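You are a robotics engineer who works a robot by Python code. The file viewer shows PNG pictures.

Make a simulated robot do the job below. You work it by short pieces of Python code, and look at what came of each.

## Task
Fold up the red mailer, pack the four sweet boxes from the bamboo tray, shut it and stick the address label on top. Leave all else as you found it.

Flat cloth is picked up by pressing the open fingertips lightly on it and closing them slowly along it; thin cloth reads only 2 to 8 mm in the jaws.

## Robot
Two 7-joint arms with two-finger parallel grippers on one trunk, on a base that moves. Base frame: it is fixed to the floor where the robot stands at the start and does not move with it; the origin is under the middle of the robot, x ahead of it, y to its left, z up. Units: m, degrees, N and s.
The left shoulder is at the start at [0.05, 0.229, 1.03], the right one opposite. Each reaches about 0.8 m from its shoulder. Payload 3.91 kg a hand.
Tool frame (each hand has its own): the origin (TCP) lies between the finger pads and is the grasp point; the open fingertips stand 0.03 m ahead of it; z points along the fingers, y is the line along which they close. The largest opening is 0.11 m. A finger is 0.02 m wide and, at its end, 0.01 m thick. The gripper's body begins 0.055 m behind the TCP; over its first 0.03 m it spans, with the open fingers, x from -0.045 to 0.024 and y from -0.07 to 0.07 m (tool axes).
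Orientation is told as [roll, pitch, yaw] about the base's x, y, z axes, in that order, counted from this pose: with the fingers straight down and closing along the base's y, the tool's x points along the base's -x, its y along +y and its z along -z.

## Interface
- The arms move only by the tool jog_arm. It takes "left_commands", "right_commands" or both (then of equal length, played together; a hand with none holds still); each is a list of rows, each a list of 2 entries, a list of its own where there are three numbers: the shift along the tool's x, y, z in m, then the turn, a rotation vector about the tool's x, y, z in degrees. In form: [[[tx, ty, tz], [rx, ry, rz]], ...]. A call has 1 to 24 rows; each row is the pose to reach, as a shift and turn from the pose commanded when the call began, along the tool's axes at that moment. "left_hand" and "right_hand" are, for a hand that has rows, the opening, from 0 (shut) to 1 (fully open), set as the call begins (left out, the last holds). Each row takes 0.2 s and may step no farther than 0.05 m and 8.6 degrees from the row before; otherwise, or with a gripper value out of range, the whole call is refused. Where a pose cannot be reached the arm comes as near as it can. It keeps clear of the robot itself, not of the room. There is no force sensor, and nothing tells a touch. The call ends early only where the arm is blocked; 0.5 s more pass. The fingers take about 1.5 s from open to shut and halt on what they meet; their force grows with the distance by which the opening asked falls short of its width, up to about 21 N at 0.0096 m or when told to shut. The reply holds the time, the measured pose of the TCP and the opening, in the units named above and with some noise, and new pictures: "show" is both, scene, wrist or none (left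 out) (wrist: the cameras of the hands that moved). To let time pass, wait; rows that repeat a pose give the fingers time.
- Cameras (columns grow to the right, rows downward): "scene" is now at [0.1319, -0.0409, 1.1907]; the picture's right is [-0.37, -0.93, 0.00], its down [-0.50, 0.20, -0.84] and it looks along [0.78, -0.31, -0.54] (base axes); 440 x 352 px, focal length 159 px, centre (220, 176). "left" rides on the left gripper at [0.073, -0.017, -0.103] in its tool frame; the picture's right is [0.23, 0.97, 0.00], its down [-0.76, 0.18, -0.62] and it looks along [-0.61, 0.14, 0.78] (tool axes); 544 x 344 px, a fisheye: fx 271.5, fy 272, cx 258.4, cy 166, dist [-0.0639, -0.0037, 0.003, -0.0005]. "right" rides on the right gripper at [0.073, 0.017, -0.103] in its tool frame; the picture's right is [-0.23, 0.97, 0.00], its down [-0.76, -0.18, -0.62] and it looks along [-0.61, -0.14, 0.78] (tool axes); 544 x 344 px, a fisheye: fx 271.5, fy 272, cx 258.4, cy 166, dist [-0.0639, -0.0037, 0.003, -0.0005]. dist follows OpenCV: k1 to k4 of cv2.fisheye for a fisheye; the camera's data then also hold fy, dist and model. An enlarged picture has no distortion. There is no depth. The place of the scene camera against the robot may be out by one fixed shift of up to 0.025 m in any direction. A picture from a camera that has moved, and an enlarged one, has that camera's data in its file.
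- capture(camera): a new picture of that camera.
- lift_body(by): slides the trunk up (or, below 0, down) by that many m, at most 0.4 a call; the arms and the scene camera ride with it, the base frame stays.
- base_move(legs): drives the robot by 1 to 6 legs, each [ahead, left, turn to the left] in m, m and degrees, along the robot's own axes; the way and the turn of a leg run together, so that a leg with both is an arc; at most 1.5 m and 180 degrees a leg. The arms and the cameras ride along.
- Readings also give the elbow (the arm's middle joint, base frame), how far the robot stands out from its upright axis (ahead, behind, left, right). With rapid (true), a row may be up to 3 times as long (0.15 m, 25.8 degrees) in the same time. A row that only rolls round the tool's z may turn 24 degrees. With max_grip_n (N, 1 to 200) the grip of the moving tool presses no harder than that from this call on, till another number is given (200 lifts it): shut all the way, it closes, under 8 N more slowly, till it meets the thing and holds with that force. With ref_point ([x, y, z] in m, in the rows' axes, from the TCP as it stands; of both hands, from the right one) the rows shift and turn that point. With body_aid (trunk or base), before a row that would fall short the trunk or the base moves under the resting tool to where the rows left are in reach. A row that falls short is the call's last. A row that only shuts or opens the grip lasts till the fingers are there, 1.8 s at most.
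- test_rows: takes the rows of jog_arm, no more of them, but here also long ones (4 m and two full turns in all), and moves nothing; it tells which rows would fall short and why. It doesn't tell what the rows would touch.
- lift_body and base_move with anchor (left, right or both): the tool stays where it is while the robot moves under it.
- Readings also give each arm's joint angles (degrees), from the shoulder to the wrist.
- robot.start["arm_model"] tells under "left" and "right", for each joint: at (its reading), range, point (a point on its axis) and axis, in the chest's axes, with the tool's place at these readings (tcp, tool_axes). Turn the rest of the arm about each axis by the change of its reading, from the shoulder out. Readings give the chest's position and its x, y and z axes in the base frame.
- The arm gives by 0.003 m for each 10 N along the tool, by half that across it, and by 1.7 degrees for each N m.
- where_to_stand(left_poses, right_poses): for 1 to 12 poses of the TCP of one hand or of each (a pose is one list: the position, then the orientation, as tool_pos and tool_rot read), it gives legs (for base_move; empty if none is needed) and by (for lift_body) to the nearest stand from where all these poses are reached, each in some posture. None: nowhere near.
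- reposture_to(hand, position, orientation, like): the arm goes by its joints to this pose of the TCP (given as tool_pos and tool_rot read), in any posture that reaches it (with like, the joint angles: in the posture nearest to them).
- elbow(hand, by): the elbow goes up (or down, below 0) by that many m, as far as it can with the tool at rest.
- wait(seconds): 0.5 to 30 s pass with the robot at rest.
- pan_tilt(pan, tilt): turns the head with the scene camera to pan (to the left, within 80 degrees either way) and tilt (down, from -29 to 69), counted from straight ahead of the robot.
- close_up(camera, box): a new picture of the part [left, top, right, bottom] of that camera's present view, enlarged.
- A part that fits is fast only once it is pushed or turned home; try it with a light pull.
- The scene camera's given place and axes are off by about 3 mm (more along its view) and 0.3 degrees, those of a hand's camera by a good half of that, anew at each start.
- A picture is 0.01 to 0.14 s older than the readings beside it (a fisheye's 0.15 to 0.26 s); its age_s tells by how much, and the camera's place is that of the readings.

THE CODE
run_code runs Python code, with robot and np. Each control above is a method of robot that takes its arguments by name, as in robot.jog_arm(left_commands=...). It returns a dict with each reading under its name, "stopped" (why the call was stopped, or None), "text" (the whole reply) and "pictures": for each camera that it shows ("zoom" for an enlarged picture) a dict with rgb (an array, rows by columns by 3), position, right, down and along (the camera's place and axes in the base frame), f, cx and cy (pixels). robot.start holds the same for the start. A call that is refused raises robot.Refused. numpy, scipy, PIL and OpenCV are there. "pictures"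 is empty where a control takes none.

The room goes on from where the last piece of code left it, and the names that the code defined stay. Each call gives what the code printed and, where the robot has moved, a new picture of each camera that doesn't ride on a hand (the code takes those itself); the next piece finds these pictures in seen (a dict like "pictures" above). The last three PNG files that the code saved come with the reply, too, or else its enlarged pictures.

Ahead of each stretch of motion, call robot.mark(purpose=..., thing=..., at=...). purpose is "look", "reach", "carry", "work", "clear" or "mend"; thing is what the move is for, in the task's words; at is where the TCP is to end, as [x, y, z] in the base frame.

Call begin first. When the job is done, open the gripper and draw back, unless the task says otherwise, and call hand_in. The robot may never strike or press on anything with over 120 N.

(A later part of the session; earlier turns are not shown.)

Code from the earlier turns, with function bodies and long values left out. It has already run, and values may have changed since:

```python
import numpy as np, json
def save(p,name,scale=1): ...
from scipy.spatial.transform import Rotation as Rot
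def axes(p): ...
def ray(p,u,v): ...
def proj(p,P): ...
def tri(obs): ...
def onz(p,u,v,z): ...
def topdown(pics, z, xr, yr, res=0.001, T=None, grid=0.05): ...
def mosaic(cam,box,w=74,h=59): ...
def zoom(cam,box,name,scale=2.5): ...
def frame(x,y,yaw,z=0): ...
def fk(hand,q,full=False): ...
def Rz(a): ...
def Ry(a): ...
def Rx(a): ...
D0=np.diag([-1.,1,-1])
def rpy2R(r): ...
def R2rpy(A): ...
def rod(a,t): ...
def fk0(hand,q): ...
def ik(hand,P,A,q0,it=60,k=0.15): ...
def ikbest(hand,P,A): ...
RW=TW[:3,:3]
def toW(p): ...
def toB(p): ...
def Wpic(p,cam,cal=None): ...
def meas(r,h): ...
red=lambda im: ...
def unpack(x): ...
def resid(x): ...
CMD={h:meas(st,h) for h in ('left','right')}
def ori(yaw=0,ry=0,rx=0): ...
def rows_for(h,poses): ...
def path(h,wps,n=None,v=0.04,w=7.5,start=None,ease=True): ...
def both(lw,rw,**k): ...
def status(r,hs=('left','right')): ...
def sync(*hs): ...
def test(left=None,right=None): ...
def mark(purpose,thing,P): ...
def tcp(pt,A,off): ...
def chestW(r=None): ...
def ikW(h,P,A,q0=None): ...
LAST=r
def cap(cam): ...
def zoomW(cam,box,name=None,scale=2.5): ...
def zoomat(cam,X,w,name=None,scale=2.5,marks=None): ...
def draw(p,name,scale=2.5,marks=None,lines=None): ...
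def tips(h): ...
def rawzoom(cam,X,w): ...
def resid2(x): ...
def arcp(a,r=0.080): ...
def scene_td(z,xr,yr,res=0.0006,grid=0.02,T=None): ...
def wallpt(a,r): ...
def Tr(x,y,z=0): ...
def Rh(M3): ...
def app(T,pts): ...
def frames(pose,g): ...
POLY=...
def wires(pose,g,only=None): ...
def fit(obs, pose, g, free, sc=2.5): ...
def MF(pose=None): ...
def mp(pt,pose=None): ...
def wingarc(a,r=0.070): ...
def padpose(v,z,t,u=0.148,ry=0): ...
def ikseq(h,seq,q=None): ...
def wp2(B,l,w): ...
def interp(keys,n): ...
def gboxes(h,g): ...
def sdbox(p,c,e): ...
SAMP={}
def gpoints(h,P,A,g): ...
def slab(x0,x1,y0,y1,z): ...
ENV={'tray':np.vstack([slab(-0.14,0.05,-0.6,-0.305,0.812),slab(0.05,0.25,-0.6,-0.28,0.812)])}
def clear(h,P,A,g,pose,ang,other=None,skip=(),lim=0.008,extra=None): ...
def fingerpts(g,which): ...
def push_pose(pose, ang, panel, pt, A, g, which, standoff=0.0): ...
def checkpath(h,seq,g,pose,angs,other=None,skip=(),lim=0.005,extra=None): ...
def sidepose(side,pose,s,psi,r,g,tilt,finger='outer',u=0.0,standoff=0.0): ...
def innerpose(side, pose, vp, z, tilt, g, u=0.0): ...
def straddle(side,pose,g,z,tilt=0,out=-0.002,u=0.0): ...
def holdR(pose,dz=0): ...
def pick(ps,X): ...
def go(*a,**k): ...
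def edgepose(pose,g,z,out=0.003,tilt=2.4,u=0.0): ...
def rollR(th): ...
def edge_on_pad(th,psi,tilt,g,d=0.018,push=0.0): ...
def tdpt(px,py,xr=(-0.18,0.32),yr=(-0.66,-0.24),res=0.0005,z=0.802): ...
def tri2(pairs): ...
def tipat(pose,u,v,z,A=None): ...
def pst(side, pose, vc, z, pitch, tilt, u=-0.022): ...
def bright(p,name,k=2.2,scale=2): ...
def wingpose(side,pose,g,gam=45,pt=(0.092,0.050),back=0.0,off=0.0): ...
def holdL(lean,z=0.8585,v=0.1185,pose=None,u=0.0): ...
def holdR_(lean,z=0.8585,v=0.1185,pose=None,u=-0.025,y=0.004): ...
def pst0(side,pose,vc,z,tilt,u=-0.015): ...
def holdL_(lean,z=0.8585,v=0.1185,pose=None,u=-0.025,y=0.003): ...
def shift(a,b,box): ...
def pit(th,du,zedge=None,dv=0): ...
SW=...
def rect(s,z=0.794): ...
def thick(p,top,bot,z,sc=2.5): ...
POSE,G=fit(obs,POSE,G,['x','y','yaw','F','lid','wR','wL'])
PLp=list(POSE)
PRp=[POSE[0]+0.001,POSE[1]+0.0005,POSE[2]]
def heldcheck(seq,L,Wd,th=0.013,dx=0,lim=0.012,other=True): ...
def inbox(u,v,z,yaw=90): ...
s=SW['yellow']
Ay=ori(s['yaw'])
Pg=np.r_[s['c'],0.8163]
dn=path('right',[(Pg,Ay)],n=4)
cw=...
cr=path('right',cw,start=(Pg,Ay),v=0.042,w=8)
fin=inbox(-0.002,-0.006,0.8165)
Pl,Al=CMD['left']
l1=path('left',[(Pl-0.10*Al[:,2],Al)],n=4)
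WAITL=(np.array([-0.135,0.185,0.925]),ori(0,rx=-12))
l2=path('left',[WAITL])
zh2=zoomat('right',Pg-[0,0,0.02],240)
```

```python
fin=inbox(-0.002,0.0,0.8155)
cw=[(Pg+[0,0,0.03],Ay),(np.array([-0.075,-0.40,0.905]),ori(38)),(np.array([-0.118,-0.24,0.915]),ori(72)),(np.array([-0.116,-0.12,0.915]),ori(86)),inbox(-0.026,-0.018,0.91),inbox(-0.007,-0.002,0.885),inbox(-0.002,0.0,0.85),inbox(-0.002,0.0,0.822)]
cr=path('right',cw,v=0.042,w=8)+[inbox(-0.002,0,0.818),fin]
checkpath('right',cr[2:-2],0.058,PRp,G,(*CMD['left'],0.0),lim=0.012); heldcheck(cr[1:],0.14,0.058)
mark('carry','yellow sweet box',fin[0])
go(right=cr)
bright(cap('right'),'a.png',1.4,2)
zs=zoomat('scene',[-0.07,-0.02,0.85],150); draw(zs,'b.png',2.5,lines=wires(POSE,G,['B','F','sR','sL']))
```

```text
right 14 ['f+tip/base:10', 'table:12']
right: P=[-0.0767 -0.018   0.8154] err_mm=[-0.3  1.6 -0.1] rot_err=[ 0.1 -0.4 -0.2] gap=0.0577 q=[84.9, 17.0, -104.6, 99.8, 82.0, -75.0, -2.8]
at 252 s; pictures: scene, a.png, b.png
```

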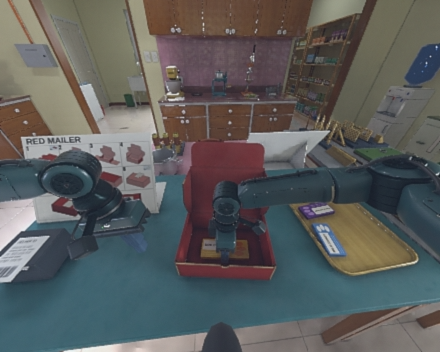

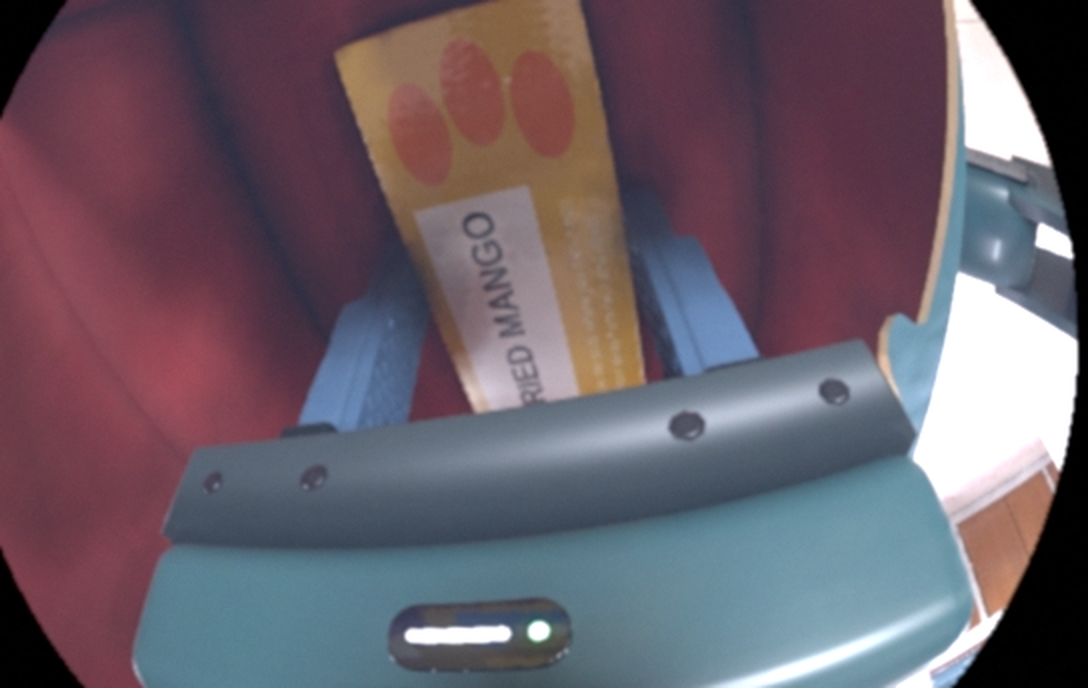

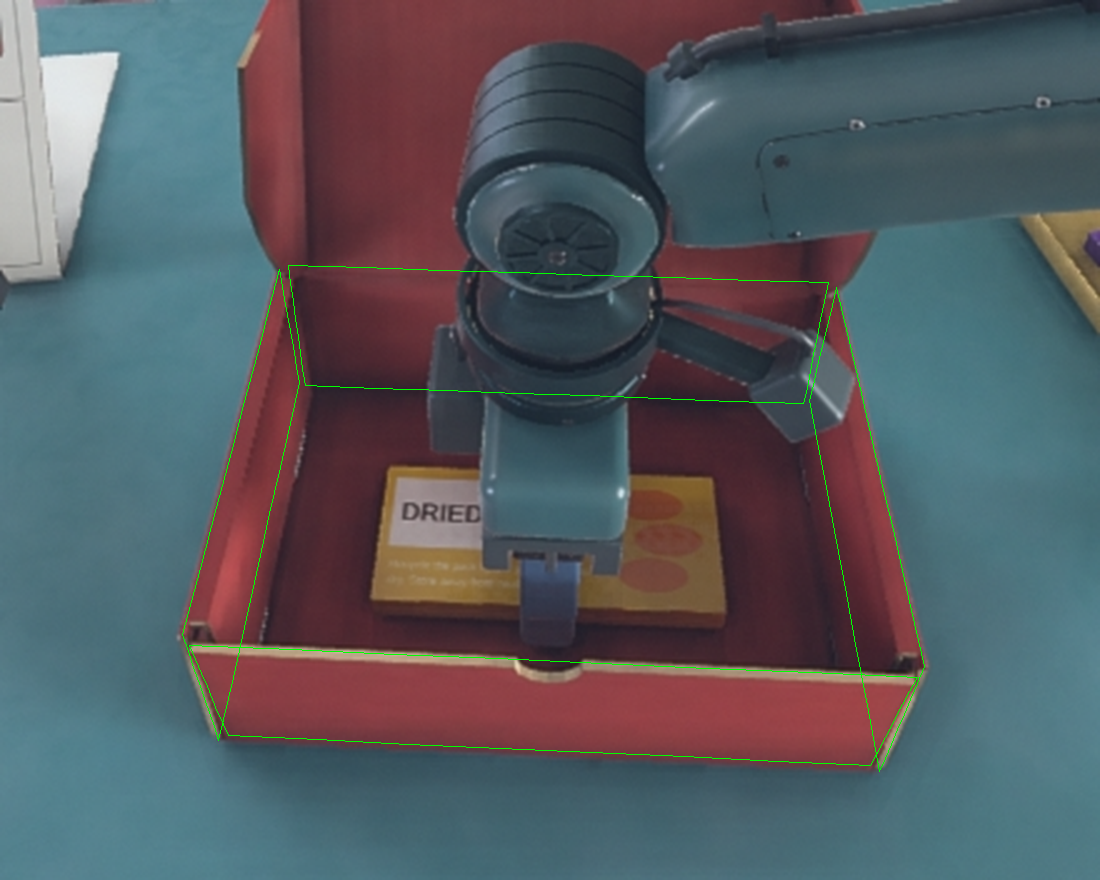

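```python
OUT=[inbox(-0.002,0.0,0.84),inbox(-0.008,-0.002,0.885),inbox(-0.028,-0.02,0.908),(np.array([-0.116,-0.12,0.912]),ori(88)),(np.array([-0.118,-0.24,0.912]),ori(92))]
ro=path('right',OUT,v=0.045)
checkpath('right',ro[1:],0.074,PRp,G,(*CMD['left'],0.0),lim=0.012)
mark('clear','yellow sweet box',ro[-1][0])
go(right=[CMD['right']],rh=0.074/0.11,quiet=True)
go(right=ro)
pr=cap('right'); bright(pr,'a.png',1.0,2)
z=zoomW('right',[364,20,544,200]); bright(z,'b.png',1.0,2)
```

```text
right: P=[-0.12   -0.239   0.9127] err_mm=[-2.   1.   0.7] rot_err=[ 0.  -0.4 -0.2] gap=0.0736 q=[97.7, 62.9, -101.5, 127.8, 89.5, -84.0, -27.2]
at 254 s; pictures: scene, a.png, b.png
```

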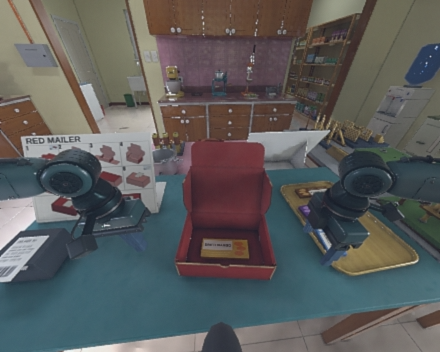

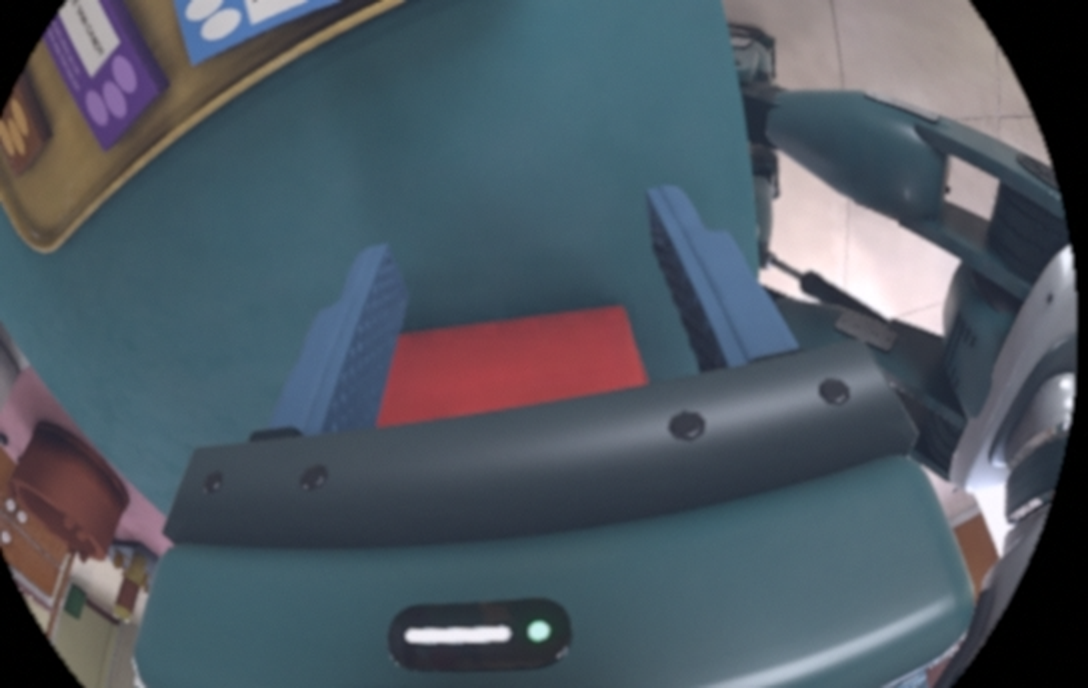

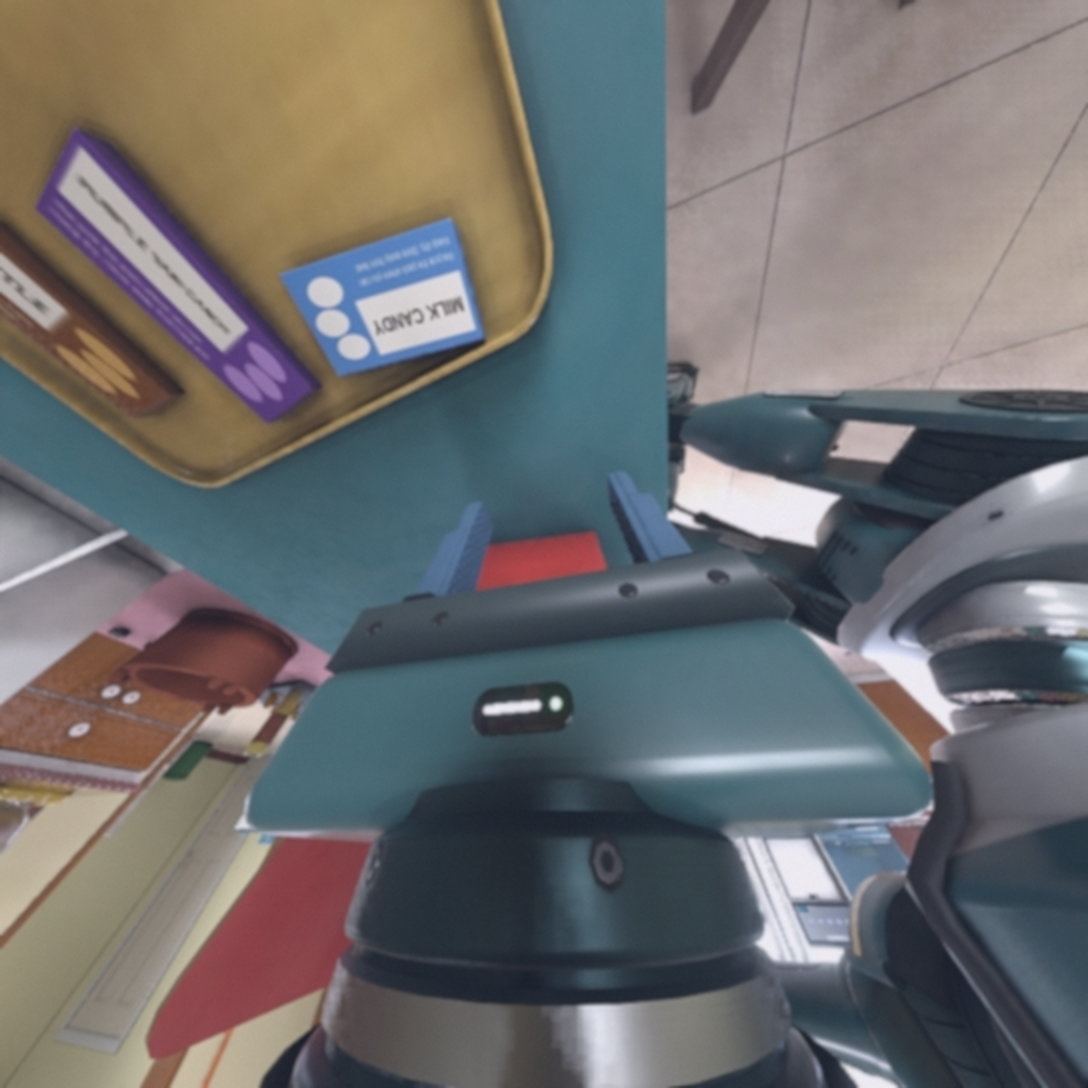

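```python
def onv(p,u,v,vv):
    d=ray(p,u,v); d=d[1] if isinstance(d,tuple) else d; c=p['pos'] if 'pos' in p else p['position']; return (c+d*(vv-c[1])/d[1]).round(3)
for n,uv in (('chest low',(840,640)),('hip',(820,560)),('hip2',(790,610)),('link',(810,415)),('link end',(690,420)),('low link',(700,540))): print(n,onv(z,uv[0]/2,uv[1]/2,0.0),onv(z,uv[0]/2,uv[1]/2,-0.06))
s=SW['brown']
for du in (0.04,0.055,0.07):
    print(du,ikseq('right',[(np.r_[s['c'],0.87]-[du,0,0],ori(98)),(np.r_[s['c'],0.815]-[du,0,0],ori(98))]))
def poseB(P,A):
    R=RW@A@D0.T; return list(map(float,toB(P)))+list(map(float,Rot.from_matrix(R).as_euler('xyz',degrees=True)))
print(robot.where_to_stand(right_poses=[poseB(np.r_[s['c'],0.815],ori(98)),poseB(*fin)])['text'])
```

```text
chest low [-0.401  0.     0.868] [-0.35  -0.06   0.896]
hip [-0.468  0.     0.753] [-0.404 -0.06   0.804]
hip2 [-0.38   0.     0.825] [-0.333 -0.06   0.862]
link [-0.848  0.     0.222] [-0.712 -0.06   0.374]
link end [-0.593  0.     0.055] [-0.506 -0.06   0.24 ]
low link [-0.344  0.     0.676] [-0.304 -0.06   0.741]
0.04 [(array([  83.,   31.,  -83.,   27.,   84.,  -86., -102.]), np.float64(0.0), 25), (array([  77.,   25.,  -74.,   16.,   76.,  -81., -108.]), np.float64(0.0), 14)]
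0.055 [(array([ 82.,  37., -85.,  39.,  86., -86., -96.]), np.float64(0.0), 29), (array([ 75.,  34., -78.,  34.,  80., -82., -99.]), np.float64(0.0), 32)]
0.07 [(array([ 82.,  42., -86.,  48.,  87., -85., -92.]), np.float64(0.0), 30), (array([ 74.,  39., -80.,  43.,  82., -82., -94.]), np.float64(0.0), 33)]
legs: [[0.075, -0.075, 0.0], [0.0, 0.0, 15.0]]
by: -0.1
at 254 s; pictures: scene
```

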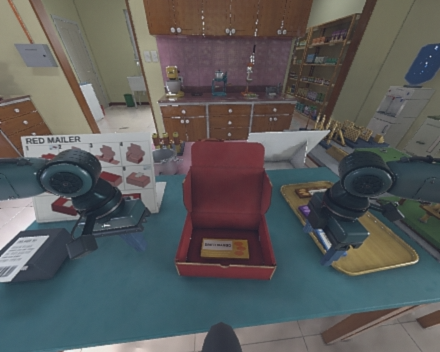

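```python
s=SW['brown']; Ab=ori(s['yaw'])
def avgmeas(h,n=8):
    ms=[]
    for i in range(n):
        r=robot.capture(camera=h)
        if h+'_tool_pos' in r: ms.append(meas(r,h))
        else:
            p=Wpic(r['pictures'][h],h); return None
    return np.mean([m[0] for m in ms],0),Rot.from_matrix([m[1] for m in ms]).mean().as_matrix()
before={h:avgmeas(h) for h in CMD}; print(before['right'])
mark('reach','brown sweet box',np.r_[s['c'],0.816])
r=robot.base_move(legs=[[0.055,0,0]]); LAST=r; print(r['text'])
after={h:avgmeas(h) for h in CMD}
if before['right'] is None: sync('left','right')
else:
    for h in CMD: CMD[h]=(CMD[h][0]+after[h][0]-before[h][0],after[h][1]@before[h][1].T@CMD[h][1])
print({h:(CMD[h][0].round(4),meas(LAST,h)[0].round(4)) for h in CMD})
```

```text
None
time_s: 255.7
left_tool_pos: [0.6786, -0.3877, 0.924]
left_tool_rot: [-12.2, 0.1, -22.2]
left_finger_gap: 0.0
left_joint angles: [100.5, 62.9, -102.8, 130.6, 96.4, -73.1, 66.0]
left_elbow: [0.6702, -0.0518, 1.1413]
right_tool_pos: [0.5325, -0.7853, 0.9119]
right_tool_rot: [-0.1, 0.2, 70.0]
right_finger_gap: 0.0736
right_joint angles: [97.6, 62.8, -101.5, 127.5, 89.6, -84.1, -27.7]
right_elbow: [0.3002, -0.9693, 1.1305]
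trunk travel left (down, up): [-0.335, 0.168]
robot x, y, heading: [0.2875, -0.4372, -22.1]
stands out: [0.413, 0.295, 0.558, 0.558]
chest position: [0.2923, -0.4331, 1.1149]
chest axes: [[0.9264, -0.3764, -0.0004], [0.3764, 0.9264, 0.0], [0.0004, -0.0002, 1.0]]
head pan, tilt: [0.0, 36.0]
{'left': (array([-0.079 ,  0.1844,  0.924 ]), array([-0.079 ,  0.1844,  0.924 ])), 'right': (array([-0.0651, -0.239 ,  0.9119]), array([-0.0651, -0.239 ,  0.9119]))}
at 256 s; pictures: scene
```

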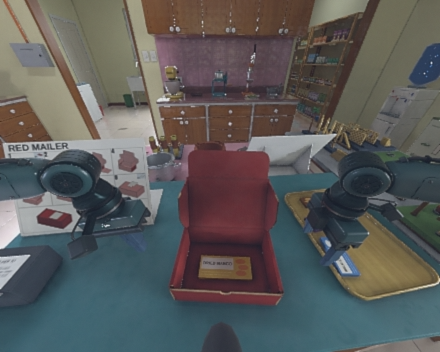

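```python
d=np.array([0.0548,-0.0008,0]); CMD['left']=(WAITL[0]+d,WAITL[1]); CMD['right']=(ro[-1][0]+d,ro[-1][1])
r2=path('right',[(np.array([0.05,-0.34,0.905]),ori(95)),(np.r_[s['c'],0.866],Ab)],v=0.045)
checkpath('right',r2,0.072,PRp,G,lim=0.02); test(right=r2+[(np.r_[s['c'],0.816],Ab)])
go(right=r2)
zh=zoomat('right',np.r_[s['c'],0.796]+[0,-0.02,0],240); draw(zh,'a.png',2,lines=[rect(x,0.796) for x in SW.values()],marks=tips('right'))
zs=zoomat('scene',[-0.07,-0.02,0.85],170); draw(zs,'b.png',2.5,lines=wires(POSE,G,['B','F','sR','sL','lid']))
```

```text
TEST 9 every row is in reach
right: P=[ 0.1834 -0.4133  0.8678] err_mm=[-1.6  1.7  1.8] rot_err=[ 0.  -0.1  0.2] gap=0.0736 q=[85.7, 38.0, -95.9, 40.9, 94.3, -81.6, -95.5]
at 258 s; pictures: scene, a.png, b.png
```

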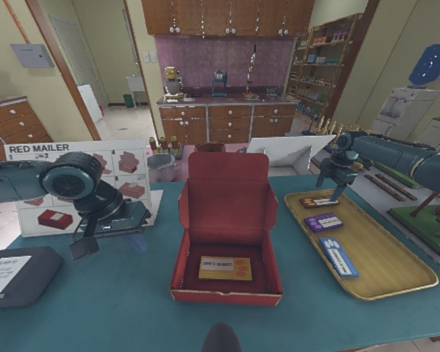

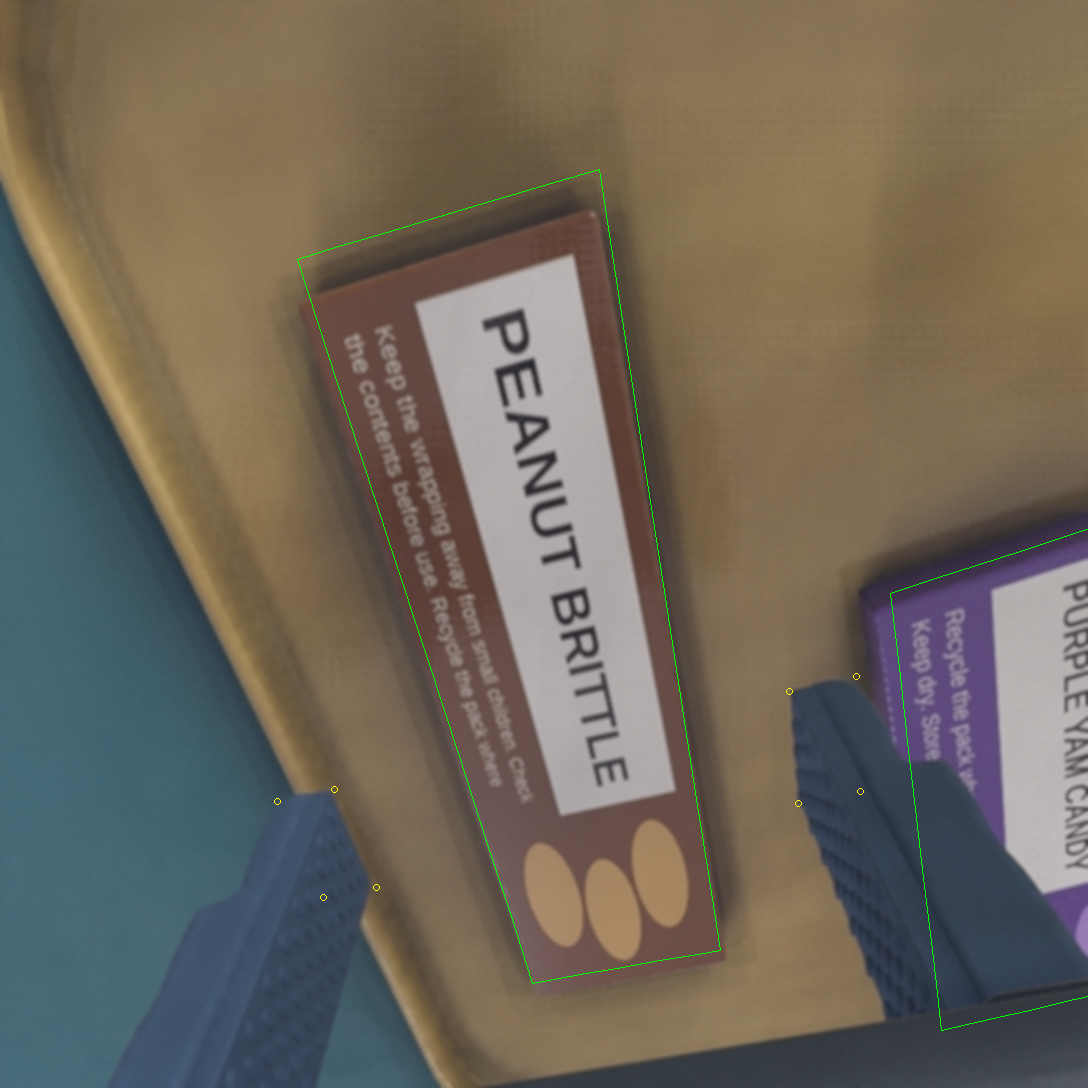

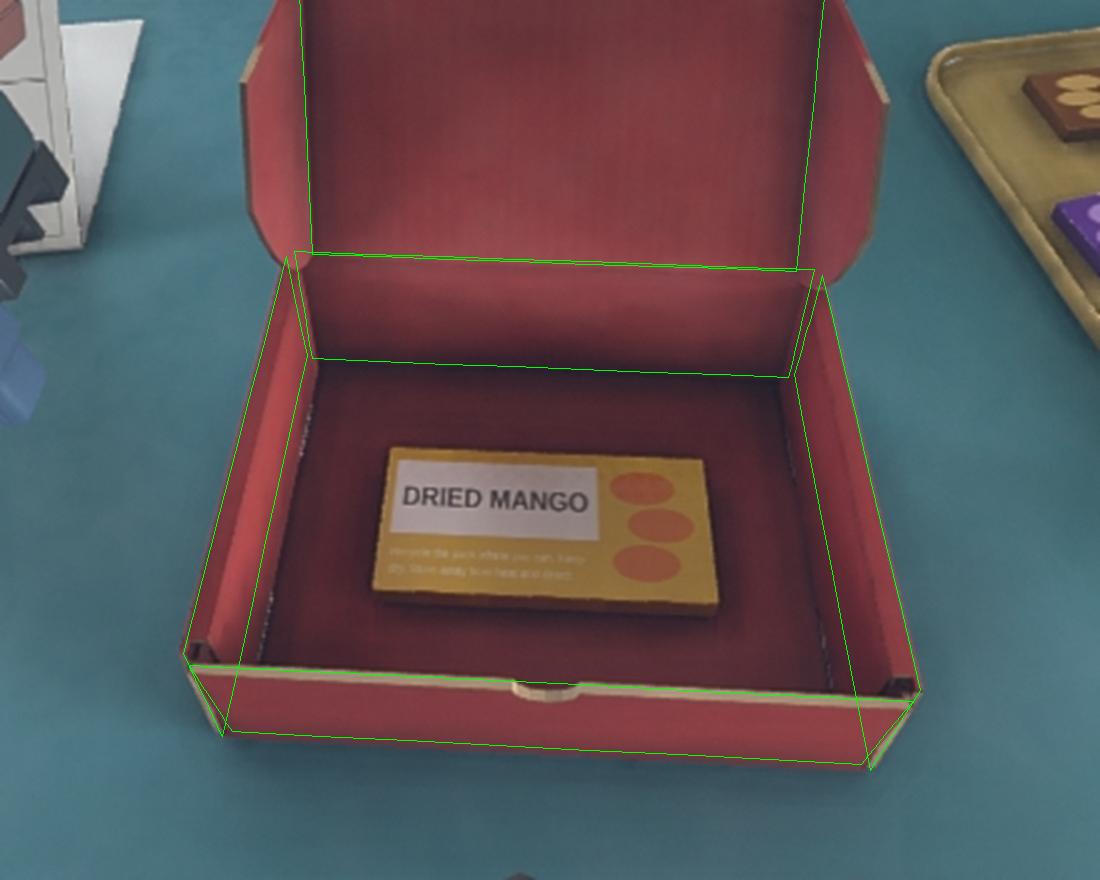

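```python
c=np.array([onz(zh,u/2,v/2,0.797) for u,v in ((299,308),(597,209),(726,960),(538,994))]); print(c.round(4),c.mean(0).round(4))
print('W',np.linalg.norm(c[0]-c[1]),np.linalg.norm(c[2]-c[3]),'L',np.linalg.norm(c[1]-c[2]),'yaw',np.degrees(np.arctan2(*(c[2]+c[3]-c[0]-c[1])[1::-1])))
print('rim top',[onz(zh,u/2,v/2,0.80).round(4) for u,v in ((190,580),(290,775))],'floor edge',[onz(zh,u/2,v/2,0.784).round(4) for u,v in ((255,545),(340,735))])
print('purple FR',onz(zh,878/2,606/2,0.795))
z=zoomat('scene',mp([-0.06,0.116,0.85],POSE),40); bright(z,'a.png',1.5,2.5)
z=zoomat('scene',mp([-0.06,-0.116,0.85],POSE),40); bright(z,'b.png',1.5,2.5)
```

```text
[[ 0.2198 -0.48    0.797 ]
 [ 0.1728 -0.488   0.797 ]
 [ 0.15   -0.3416  0.797 ]
 [ 0.1969 -0.3346  0.797 ]] [ 0.1849 -0.4111  0.797 ]
W 0.04768151770417209 0.04741954026227992 L 0.14821539515173543 yaw 98.92873749593338
rim top [array([ 0.2492, -0.442 ,  0.8   ]), array([ 0.2416, -0.402 ,  0.8   ])] floor edge [array([ 0.2411, -0.443 ,  0.784 ]), array([ 0.2339, -0.4025,  0.784 ])]
purple FR [ 0.1233 -0.4247  0.795 ]
at 258 s; pictures: a.png, b.png
```

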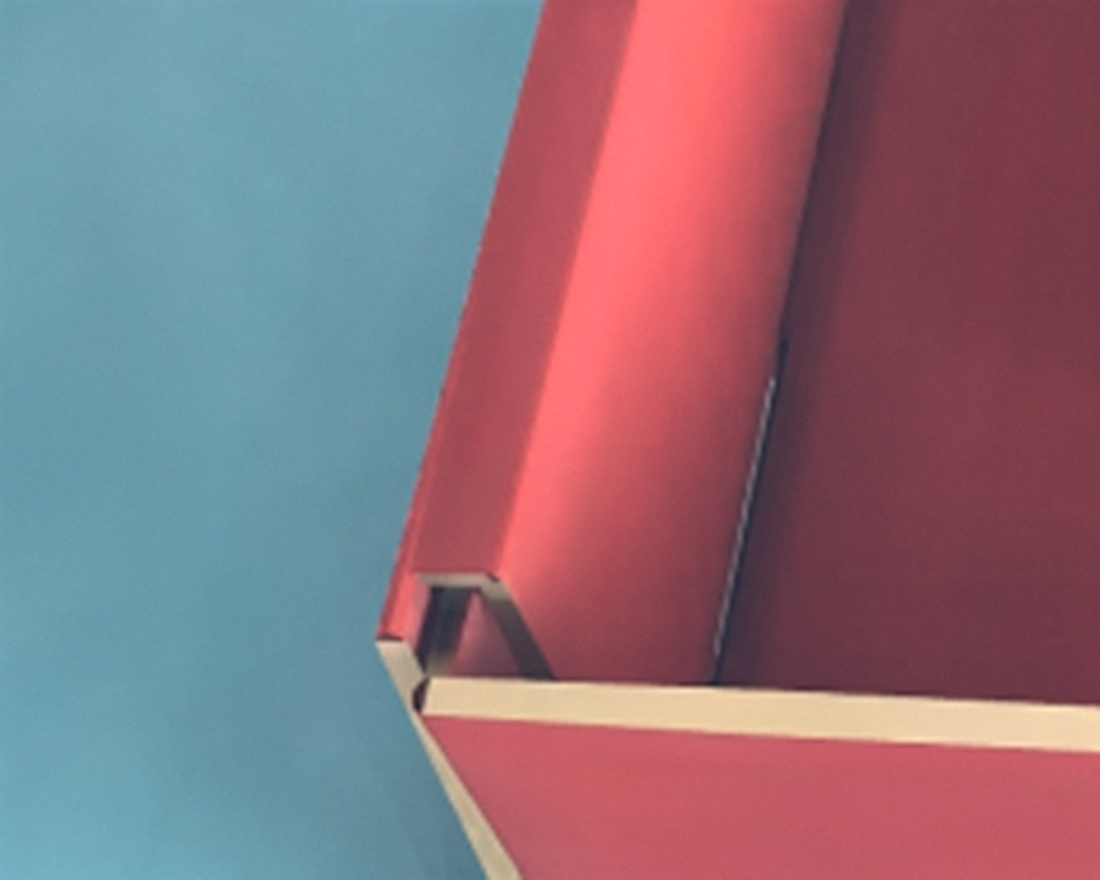

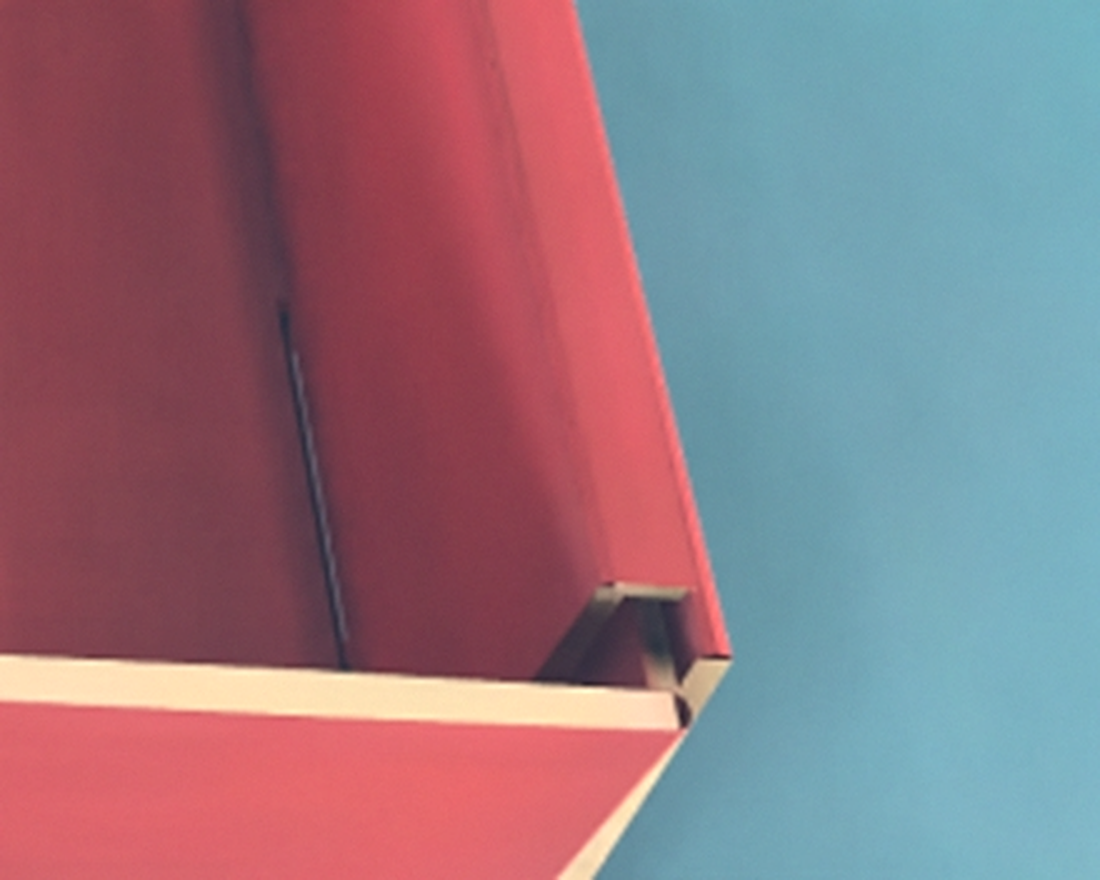

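```python
SW['brown'].update(c=(0.1855,-0.4118),yaw=98.9); s=SW['brown']; Ab=ori(s['yaw']); Pg=np.r_[s['c'],0.8158]
mark('reach','brown sweet box',Pg)
go(right=path('right',[(Pg,Ab)],n=4),rh=0.064/0.11)
go(right=[(Pg,Ab)],rh=0)
assert 0.042<LAST['right_finger_gap']<0.051
def lastleg(z): return [(np.array([-0.116,-0.12,0.916]),ori(88)),inbox(-0.026,-0.018,0.912),inbox(-0.007,-0.002,max(0.888,z+0.035)),inbox(-0.002,0.0,z+0.02),inbox(-0.002,0.0,z+0.006)]
zf=0.8268; fin=inbox(-0.002,0,zf)
cw=[(Pg+[0,0,0.03],Ab),(np.array([0.10,-0.365,0.89]),ori(96)),(np.array([-0.06,-0.285,0.912]),ori(92)),(np.array([-0.113,-0.215,0.916]),ori(89))]+lastleg(zf)
cr=path('right',cw,v=0.043,w=8)+[inbox(-0.002,0,zf+0.0025),fin]
checkpath('right',cr[2:-2],0.047,PRp,G,(*CMD['left'],0.0),lim=0.012); heldcheck(cr[1:],0.148,0.048); test(right=cr)
```

```text
right: P=[ 0.1834 -0.4102  0.816 ] err_mm=[-2.1  1.6  0.2] rot_err=[ 0.  -0.2  0.2] gap=0.0638 q=[79.9, 34.8, -94.6, 35.6, 93.6, -77.0, -98.5]
right: P=[ 0.1834 -0.4101  0.8162] err_mm=[-2.1  1.7  0.4] rot_err=[ 0.  -0.2  0.2] gap=0.0477 q=[79.9, 34.8, -94.6, 35.6, 93.6, -77.0, -98.5]
TEST 20 every row is in reach
at 260 s; pictures: scene
```

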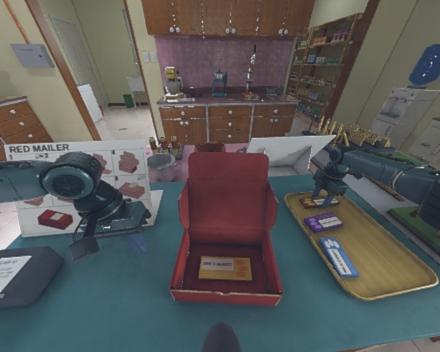

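```python
mark('carry','brown sweet box',fin[0])
go(right=cr)
zs=zoomat('scene',[-0.07,-0.02,0.83],130); draw(zs,'b.png',2.5)
bright(cap('right'),'a.png',1.4,1.6)
```

```text
right: P=[-0.0778 -0.0163  0.8275] err_mm=[-1.4  3.3  0.7] rot_err=[-0.  -0.3  0.3] gap=0.0477 q=[83.9, 18.2, -103.1, 111.5, 78.6, -78.3, 7.2]
at 265 s; pictures: scene, b.png, a.png
```

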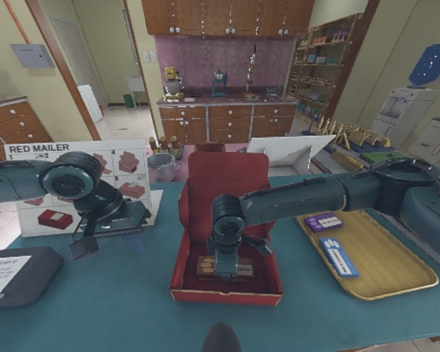

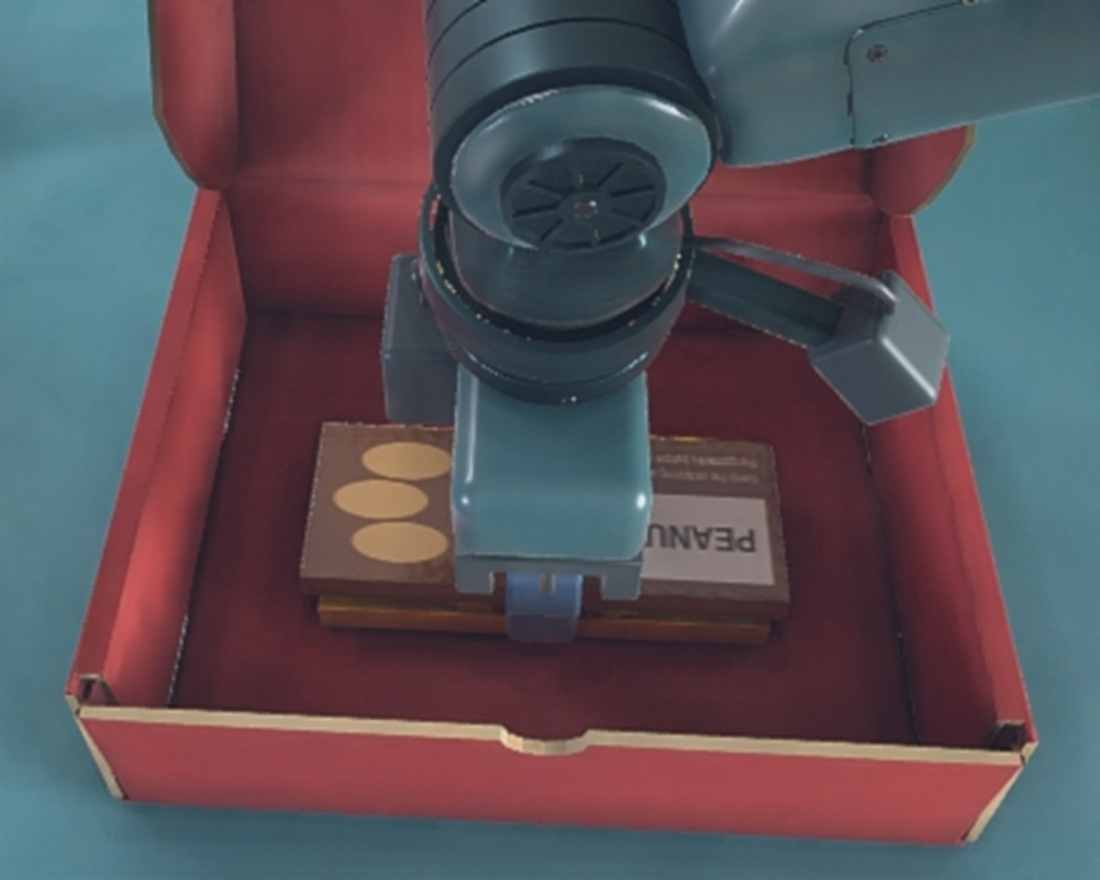

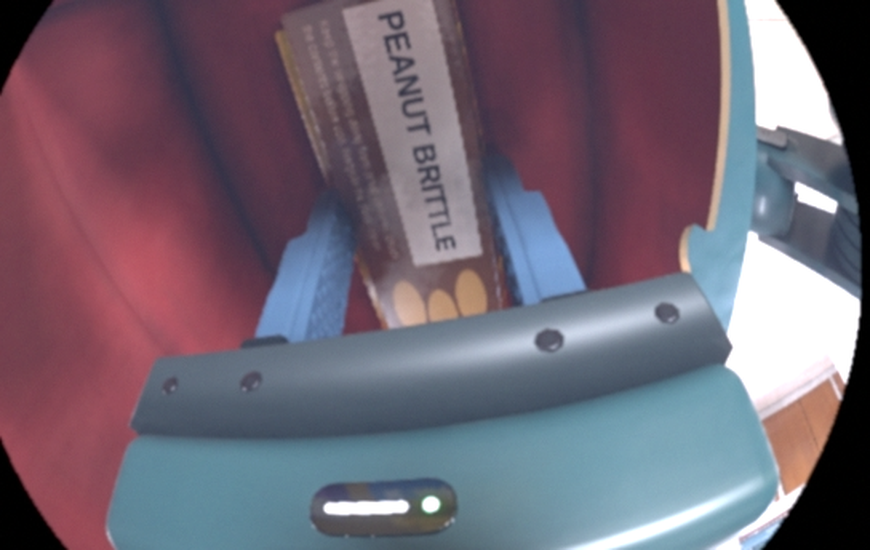

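```python
CMD['right']=(CMD['right'][0]+[-0.001,0.0015,0.0005],CMD['right'][1])
SW['purple'].update(c=(0.0825,-0.374)); s=SW['purple']; Ap=ori(s['yaw'])
def outleg(z): return [inbox(-0.002,0.0,z+0.025),inbox(-0.008,-0.002,max(0.888,z+0.045)),inbox(-0.028,-0.02,0.908),(np.array([-0.116,-0.12,0.912]),ori(88))]
ro=path('right',outleg(zf)+[(np.array([-0.108,-0.225,0.912]),ori(92)),(np.array([-0.02,-0.32,0.90]),ori(98)),(np.r_[s['c'],0.866],Ap)],v=0.045)
checkpath('right',ro[1:],0.072,PRp,G,(*CMD['left'],0.0),lim=0.012)
mark('clear','brown sweet box',outleg(zf)[2][0])
go(right=[CMD['right']],rh=0.072/0.11,quiet=True)
mark('reach','purple sweet box',np.r_[s['c'],0.816])
go(right=ro)
zh=zoomat('right',np.r_[s['c'],0.796]+[-0.02,-0.01,0],260); draw(zh,'a.png',2,lines=[rect(SW[x],0.795) for x in ('purple','blue')],marks=tips('right'))
zs=zoomat('scene',[-0.07,-0.02,0.83],130); draw(zs,'b.png',2)
```

```text
right: P=[ 0.0822 -0.3741  0.8656] err_mm=[-0.3 -0.1 -0.4] rot_err=[-0.2 -0.1  0.2] gap=0.0716 q=[87.7, 58.3, -98.6, 84.4, 89.6, -79.4, -77.9]
at 269 s; pictures: scene, a.png, b.png
```

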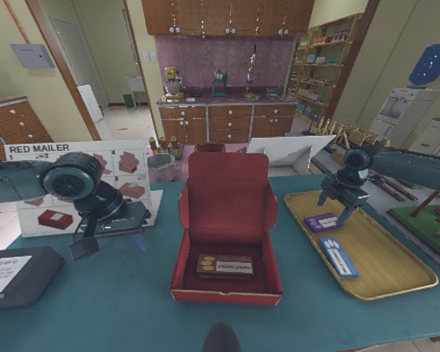

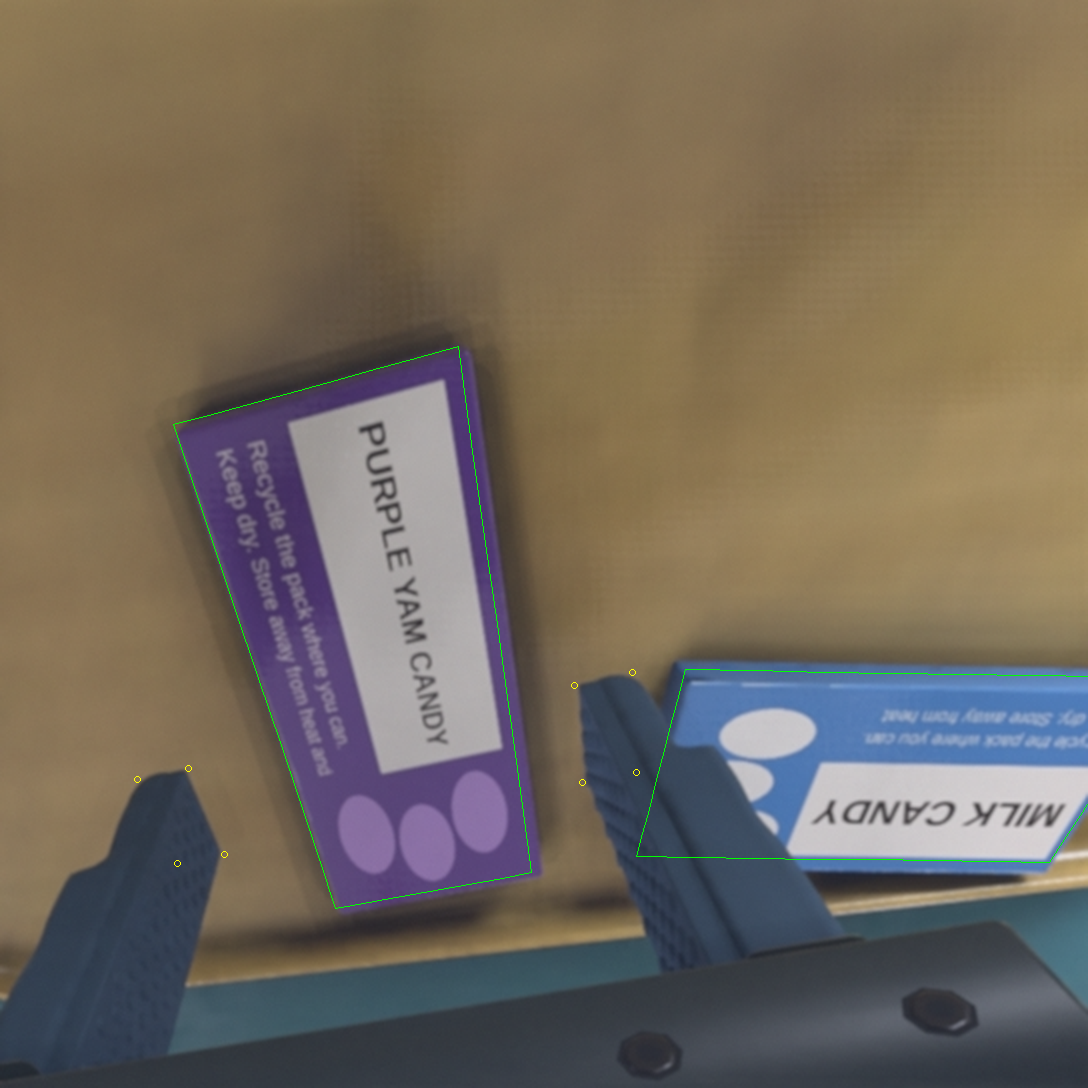

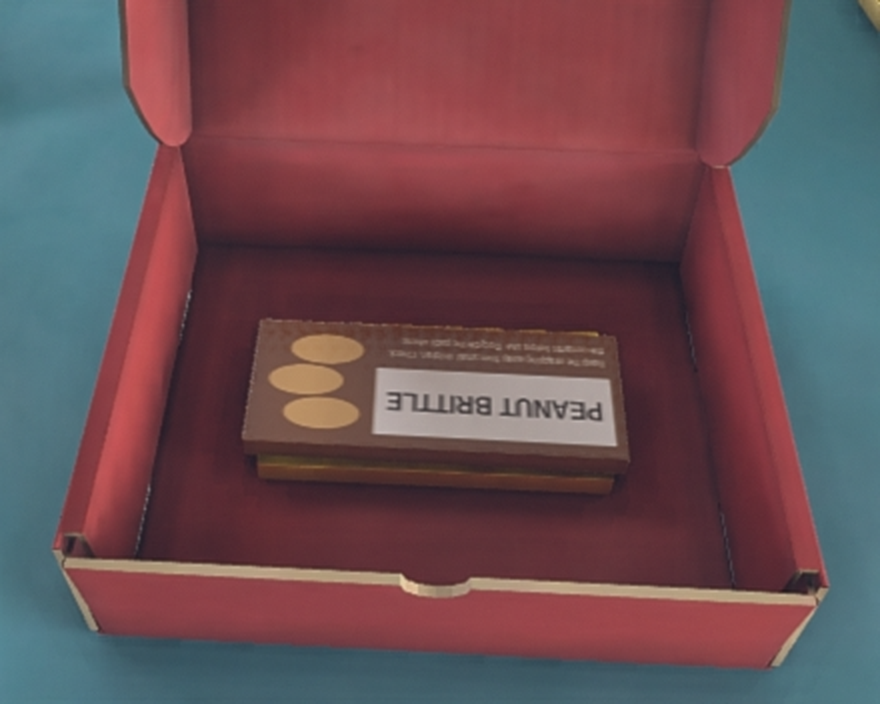

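```python
print('blue',[onz(zh,u/2,v/2,0.7962).round(4) for u,v in ((688,682),(1080,689),(1047,872),(785,869))],'rim',[onz(zh,u/2,v/2,0.799).round(4) for u,v in ((700,935),(850,912),(1080,880))])
Pg=np.array([0.0815,-0.3735,0.8162])
go(right=path('right',[(Pg,Ap)],n=4),quiet=True)
go(right=[(Pg,Ap)],rh=0)
assert 0.049<LAST['right_finger_gap']<0.058
zf=0.841; fin=inbox(-0.002,0,zf)
cw=[(Pg+[0,0,0.035],Ap),(np.array([0.02,-0.335,0.895]),ori(99)),(np.array([-0.07,-0.275,0.914]),ori(93)),(np.array([-0.113,-0.205,0.916]),ori(89))]+lastleg(zf)
cr=path('right',cw,v=0.043,w=8)+[inbox(-0.002,0,zf+0.0025),fin]
checkpath('right',cr[2:-2],0.054,PRp,G,(*CMD['left'],0.0),lim=0.012); heldcheck(cr[1:],0.12,0.054)
mark('carry','purple sweet box',fin[0])
go(right=cr)
zs=zoomat('scene',[-0.07,-0.02,0.83],130); draw(zs,'b.png',2.5)
```

```text
blue [array([ 0.0142, -0.3771,  0.7962]), array([-0.0751, -0.377 ,  0.7962]), array([-0.0947, -0.3262,  0.7962]), array([-0.0246, -0.326 ,  0.7962])] rim [array([-0.0067, -0.3052,  0.799 ]), array([-0.0453, -0.314 ,  0.799 ]), array([-0.1019, -0.3258,  0.799 ])]
right: P=[ 0.0808 -0.373   0.8163] err_mm=[-0.7  0.5  0.1] rot_err=[-0.2 -0.1  0.1] gap=0.0555 q=[82.0, 56.8, -99.2, 82.2, 87.4, -73.6, -77.9]
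right: P=[-0.0761 -0.0192  0.84  ] err_mm=[ 0.3  0.4 -1. ] rot_err=[-0.1 -0.2  0.1] gap=0.0555 q=[85.5, 18.8, -101.6, 112.4, 80.8, -79.8, 7.0]
at 275 s; pictures: scene, b.png
```

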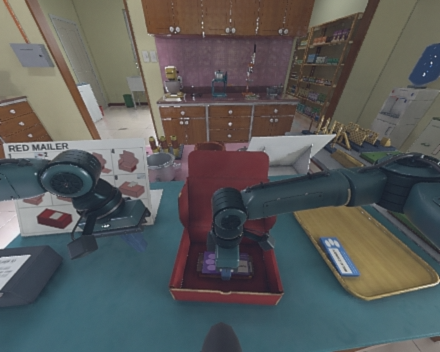

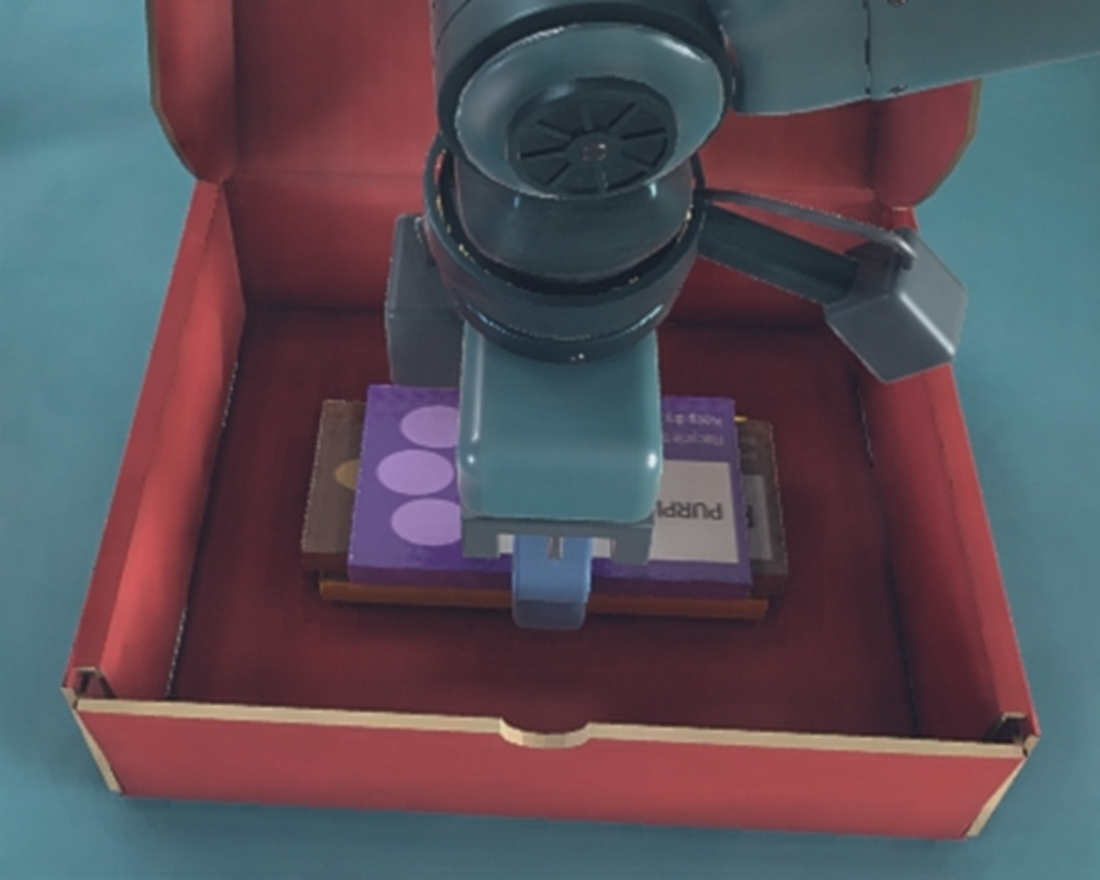

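```python
SW['blue'].update(c=(-0.0403,-0.3515)); s=SW['blue']; Abl=ori(0)
ro=path('right',outleg(zf)+[(np.array([-0.112,-0.225,0.912]),ori(62)),(np.array([-0.05,-0.32,0.895]),ori(24)),(np.array([-0.004,-0.354,0.852]),Abl)],v=0.045,w=8.2)
checkpath('right',ro[1:-2],0.068,PRp,G,(*CMD['left'],0.0),lim=0.012)
mark('clear','purple sweet box',outleg(zf)[2][0])
go(right=[CMD['right']],rh=0.066/0.11,quiet=True)
mark('reach','blue sweet box',[-0.004,-0.354,0.817])
go(right=ro)
zh=zoomat('right',[-0.02,-0.34,0.796],200); draw(zh,'a.png',2,lines=[rect(s,0.7962)],marks=tips('right'))
zs=zoomat('scene',[-0.02,-0.335,0.80],60); draw(zs,'b.png',2.5)
```

```text
right 3 ['palm/wR:11']
right: P=[-0.0039 -0.3548  0.8511] err_mm=[ 0.1 -0.8 -0.9] rot_err=[-0.3 -0.1  0.1] gap=0.0654 q=[84.2, 70.3, -97.5, 107.3, 83.9, -78.3, 37.7]
at 279 s; pictures: scene, a.png, b.png
```

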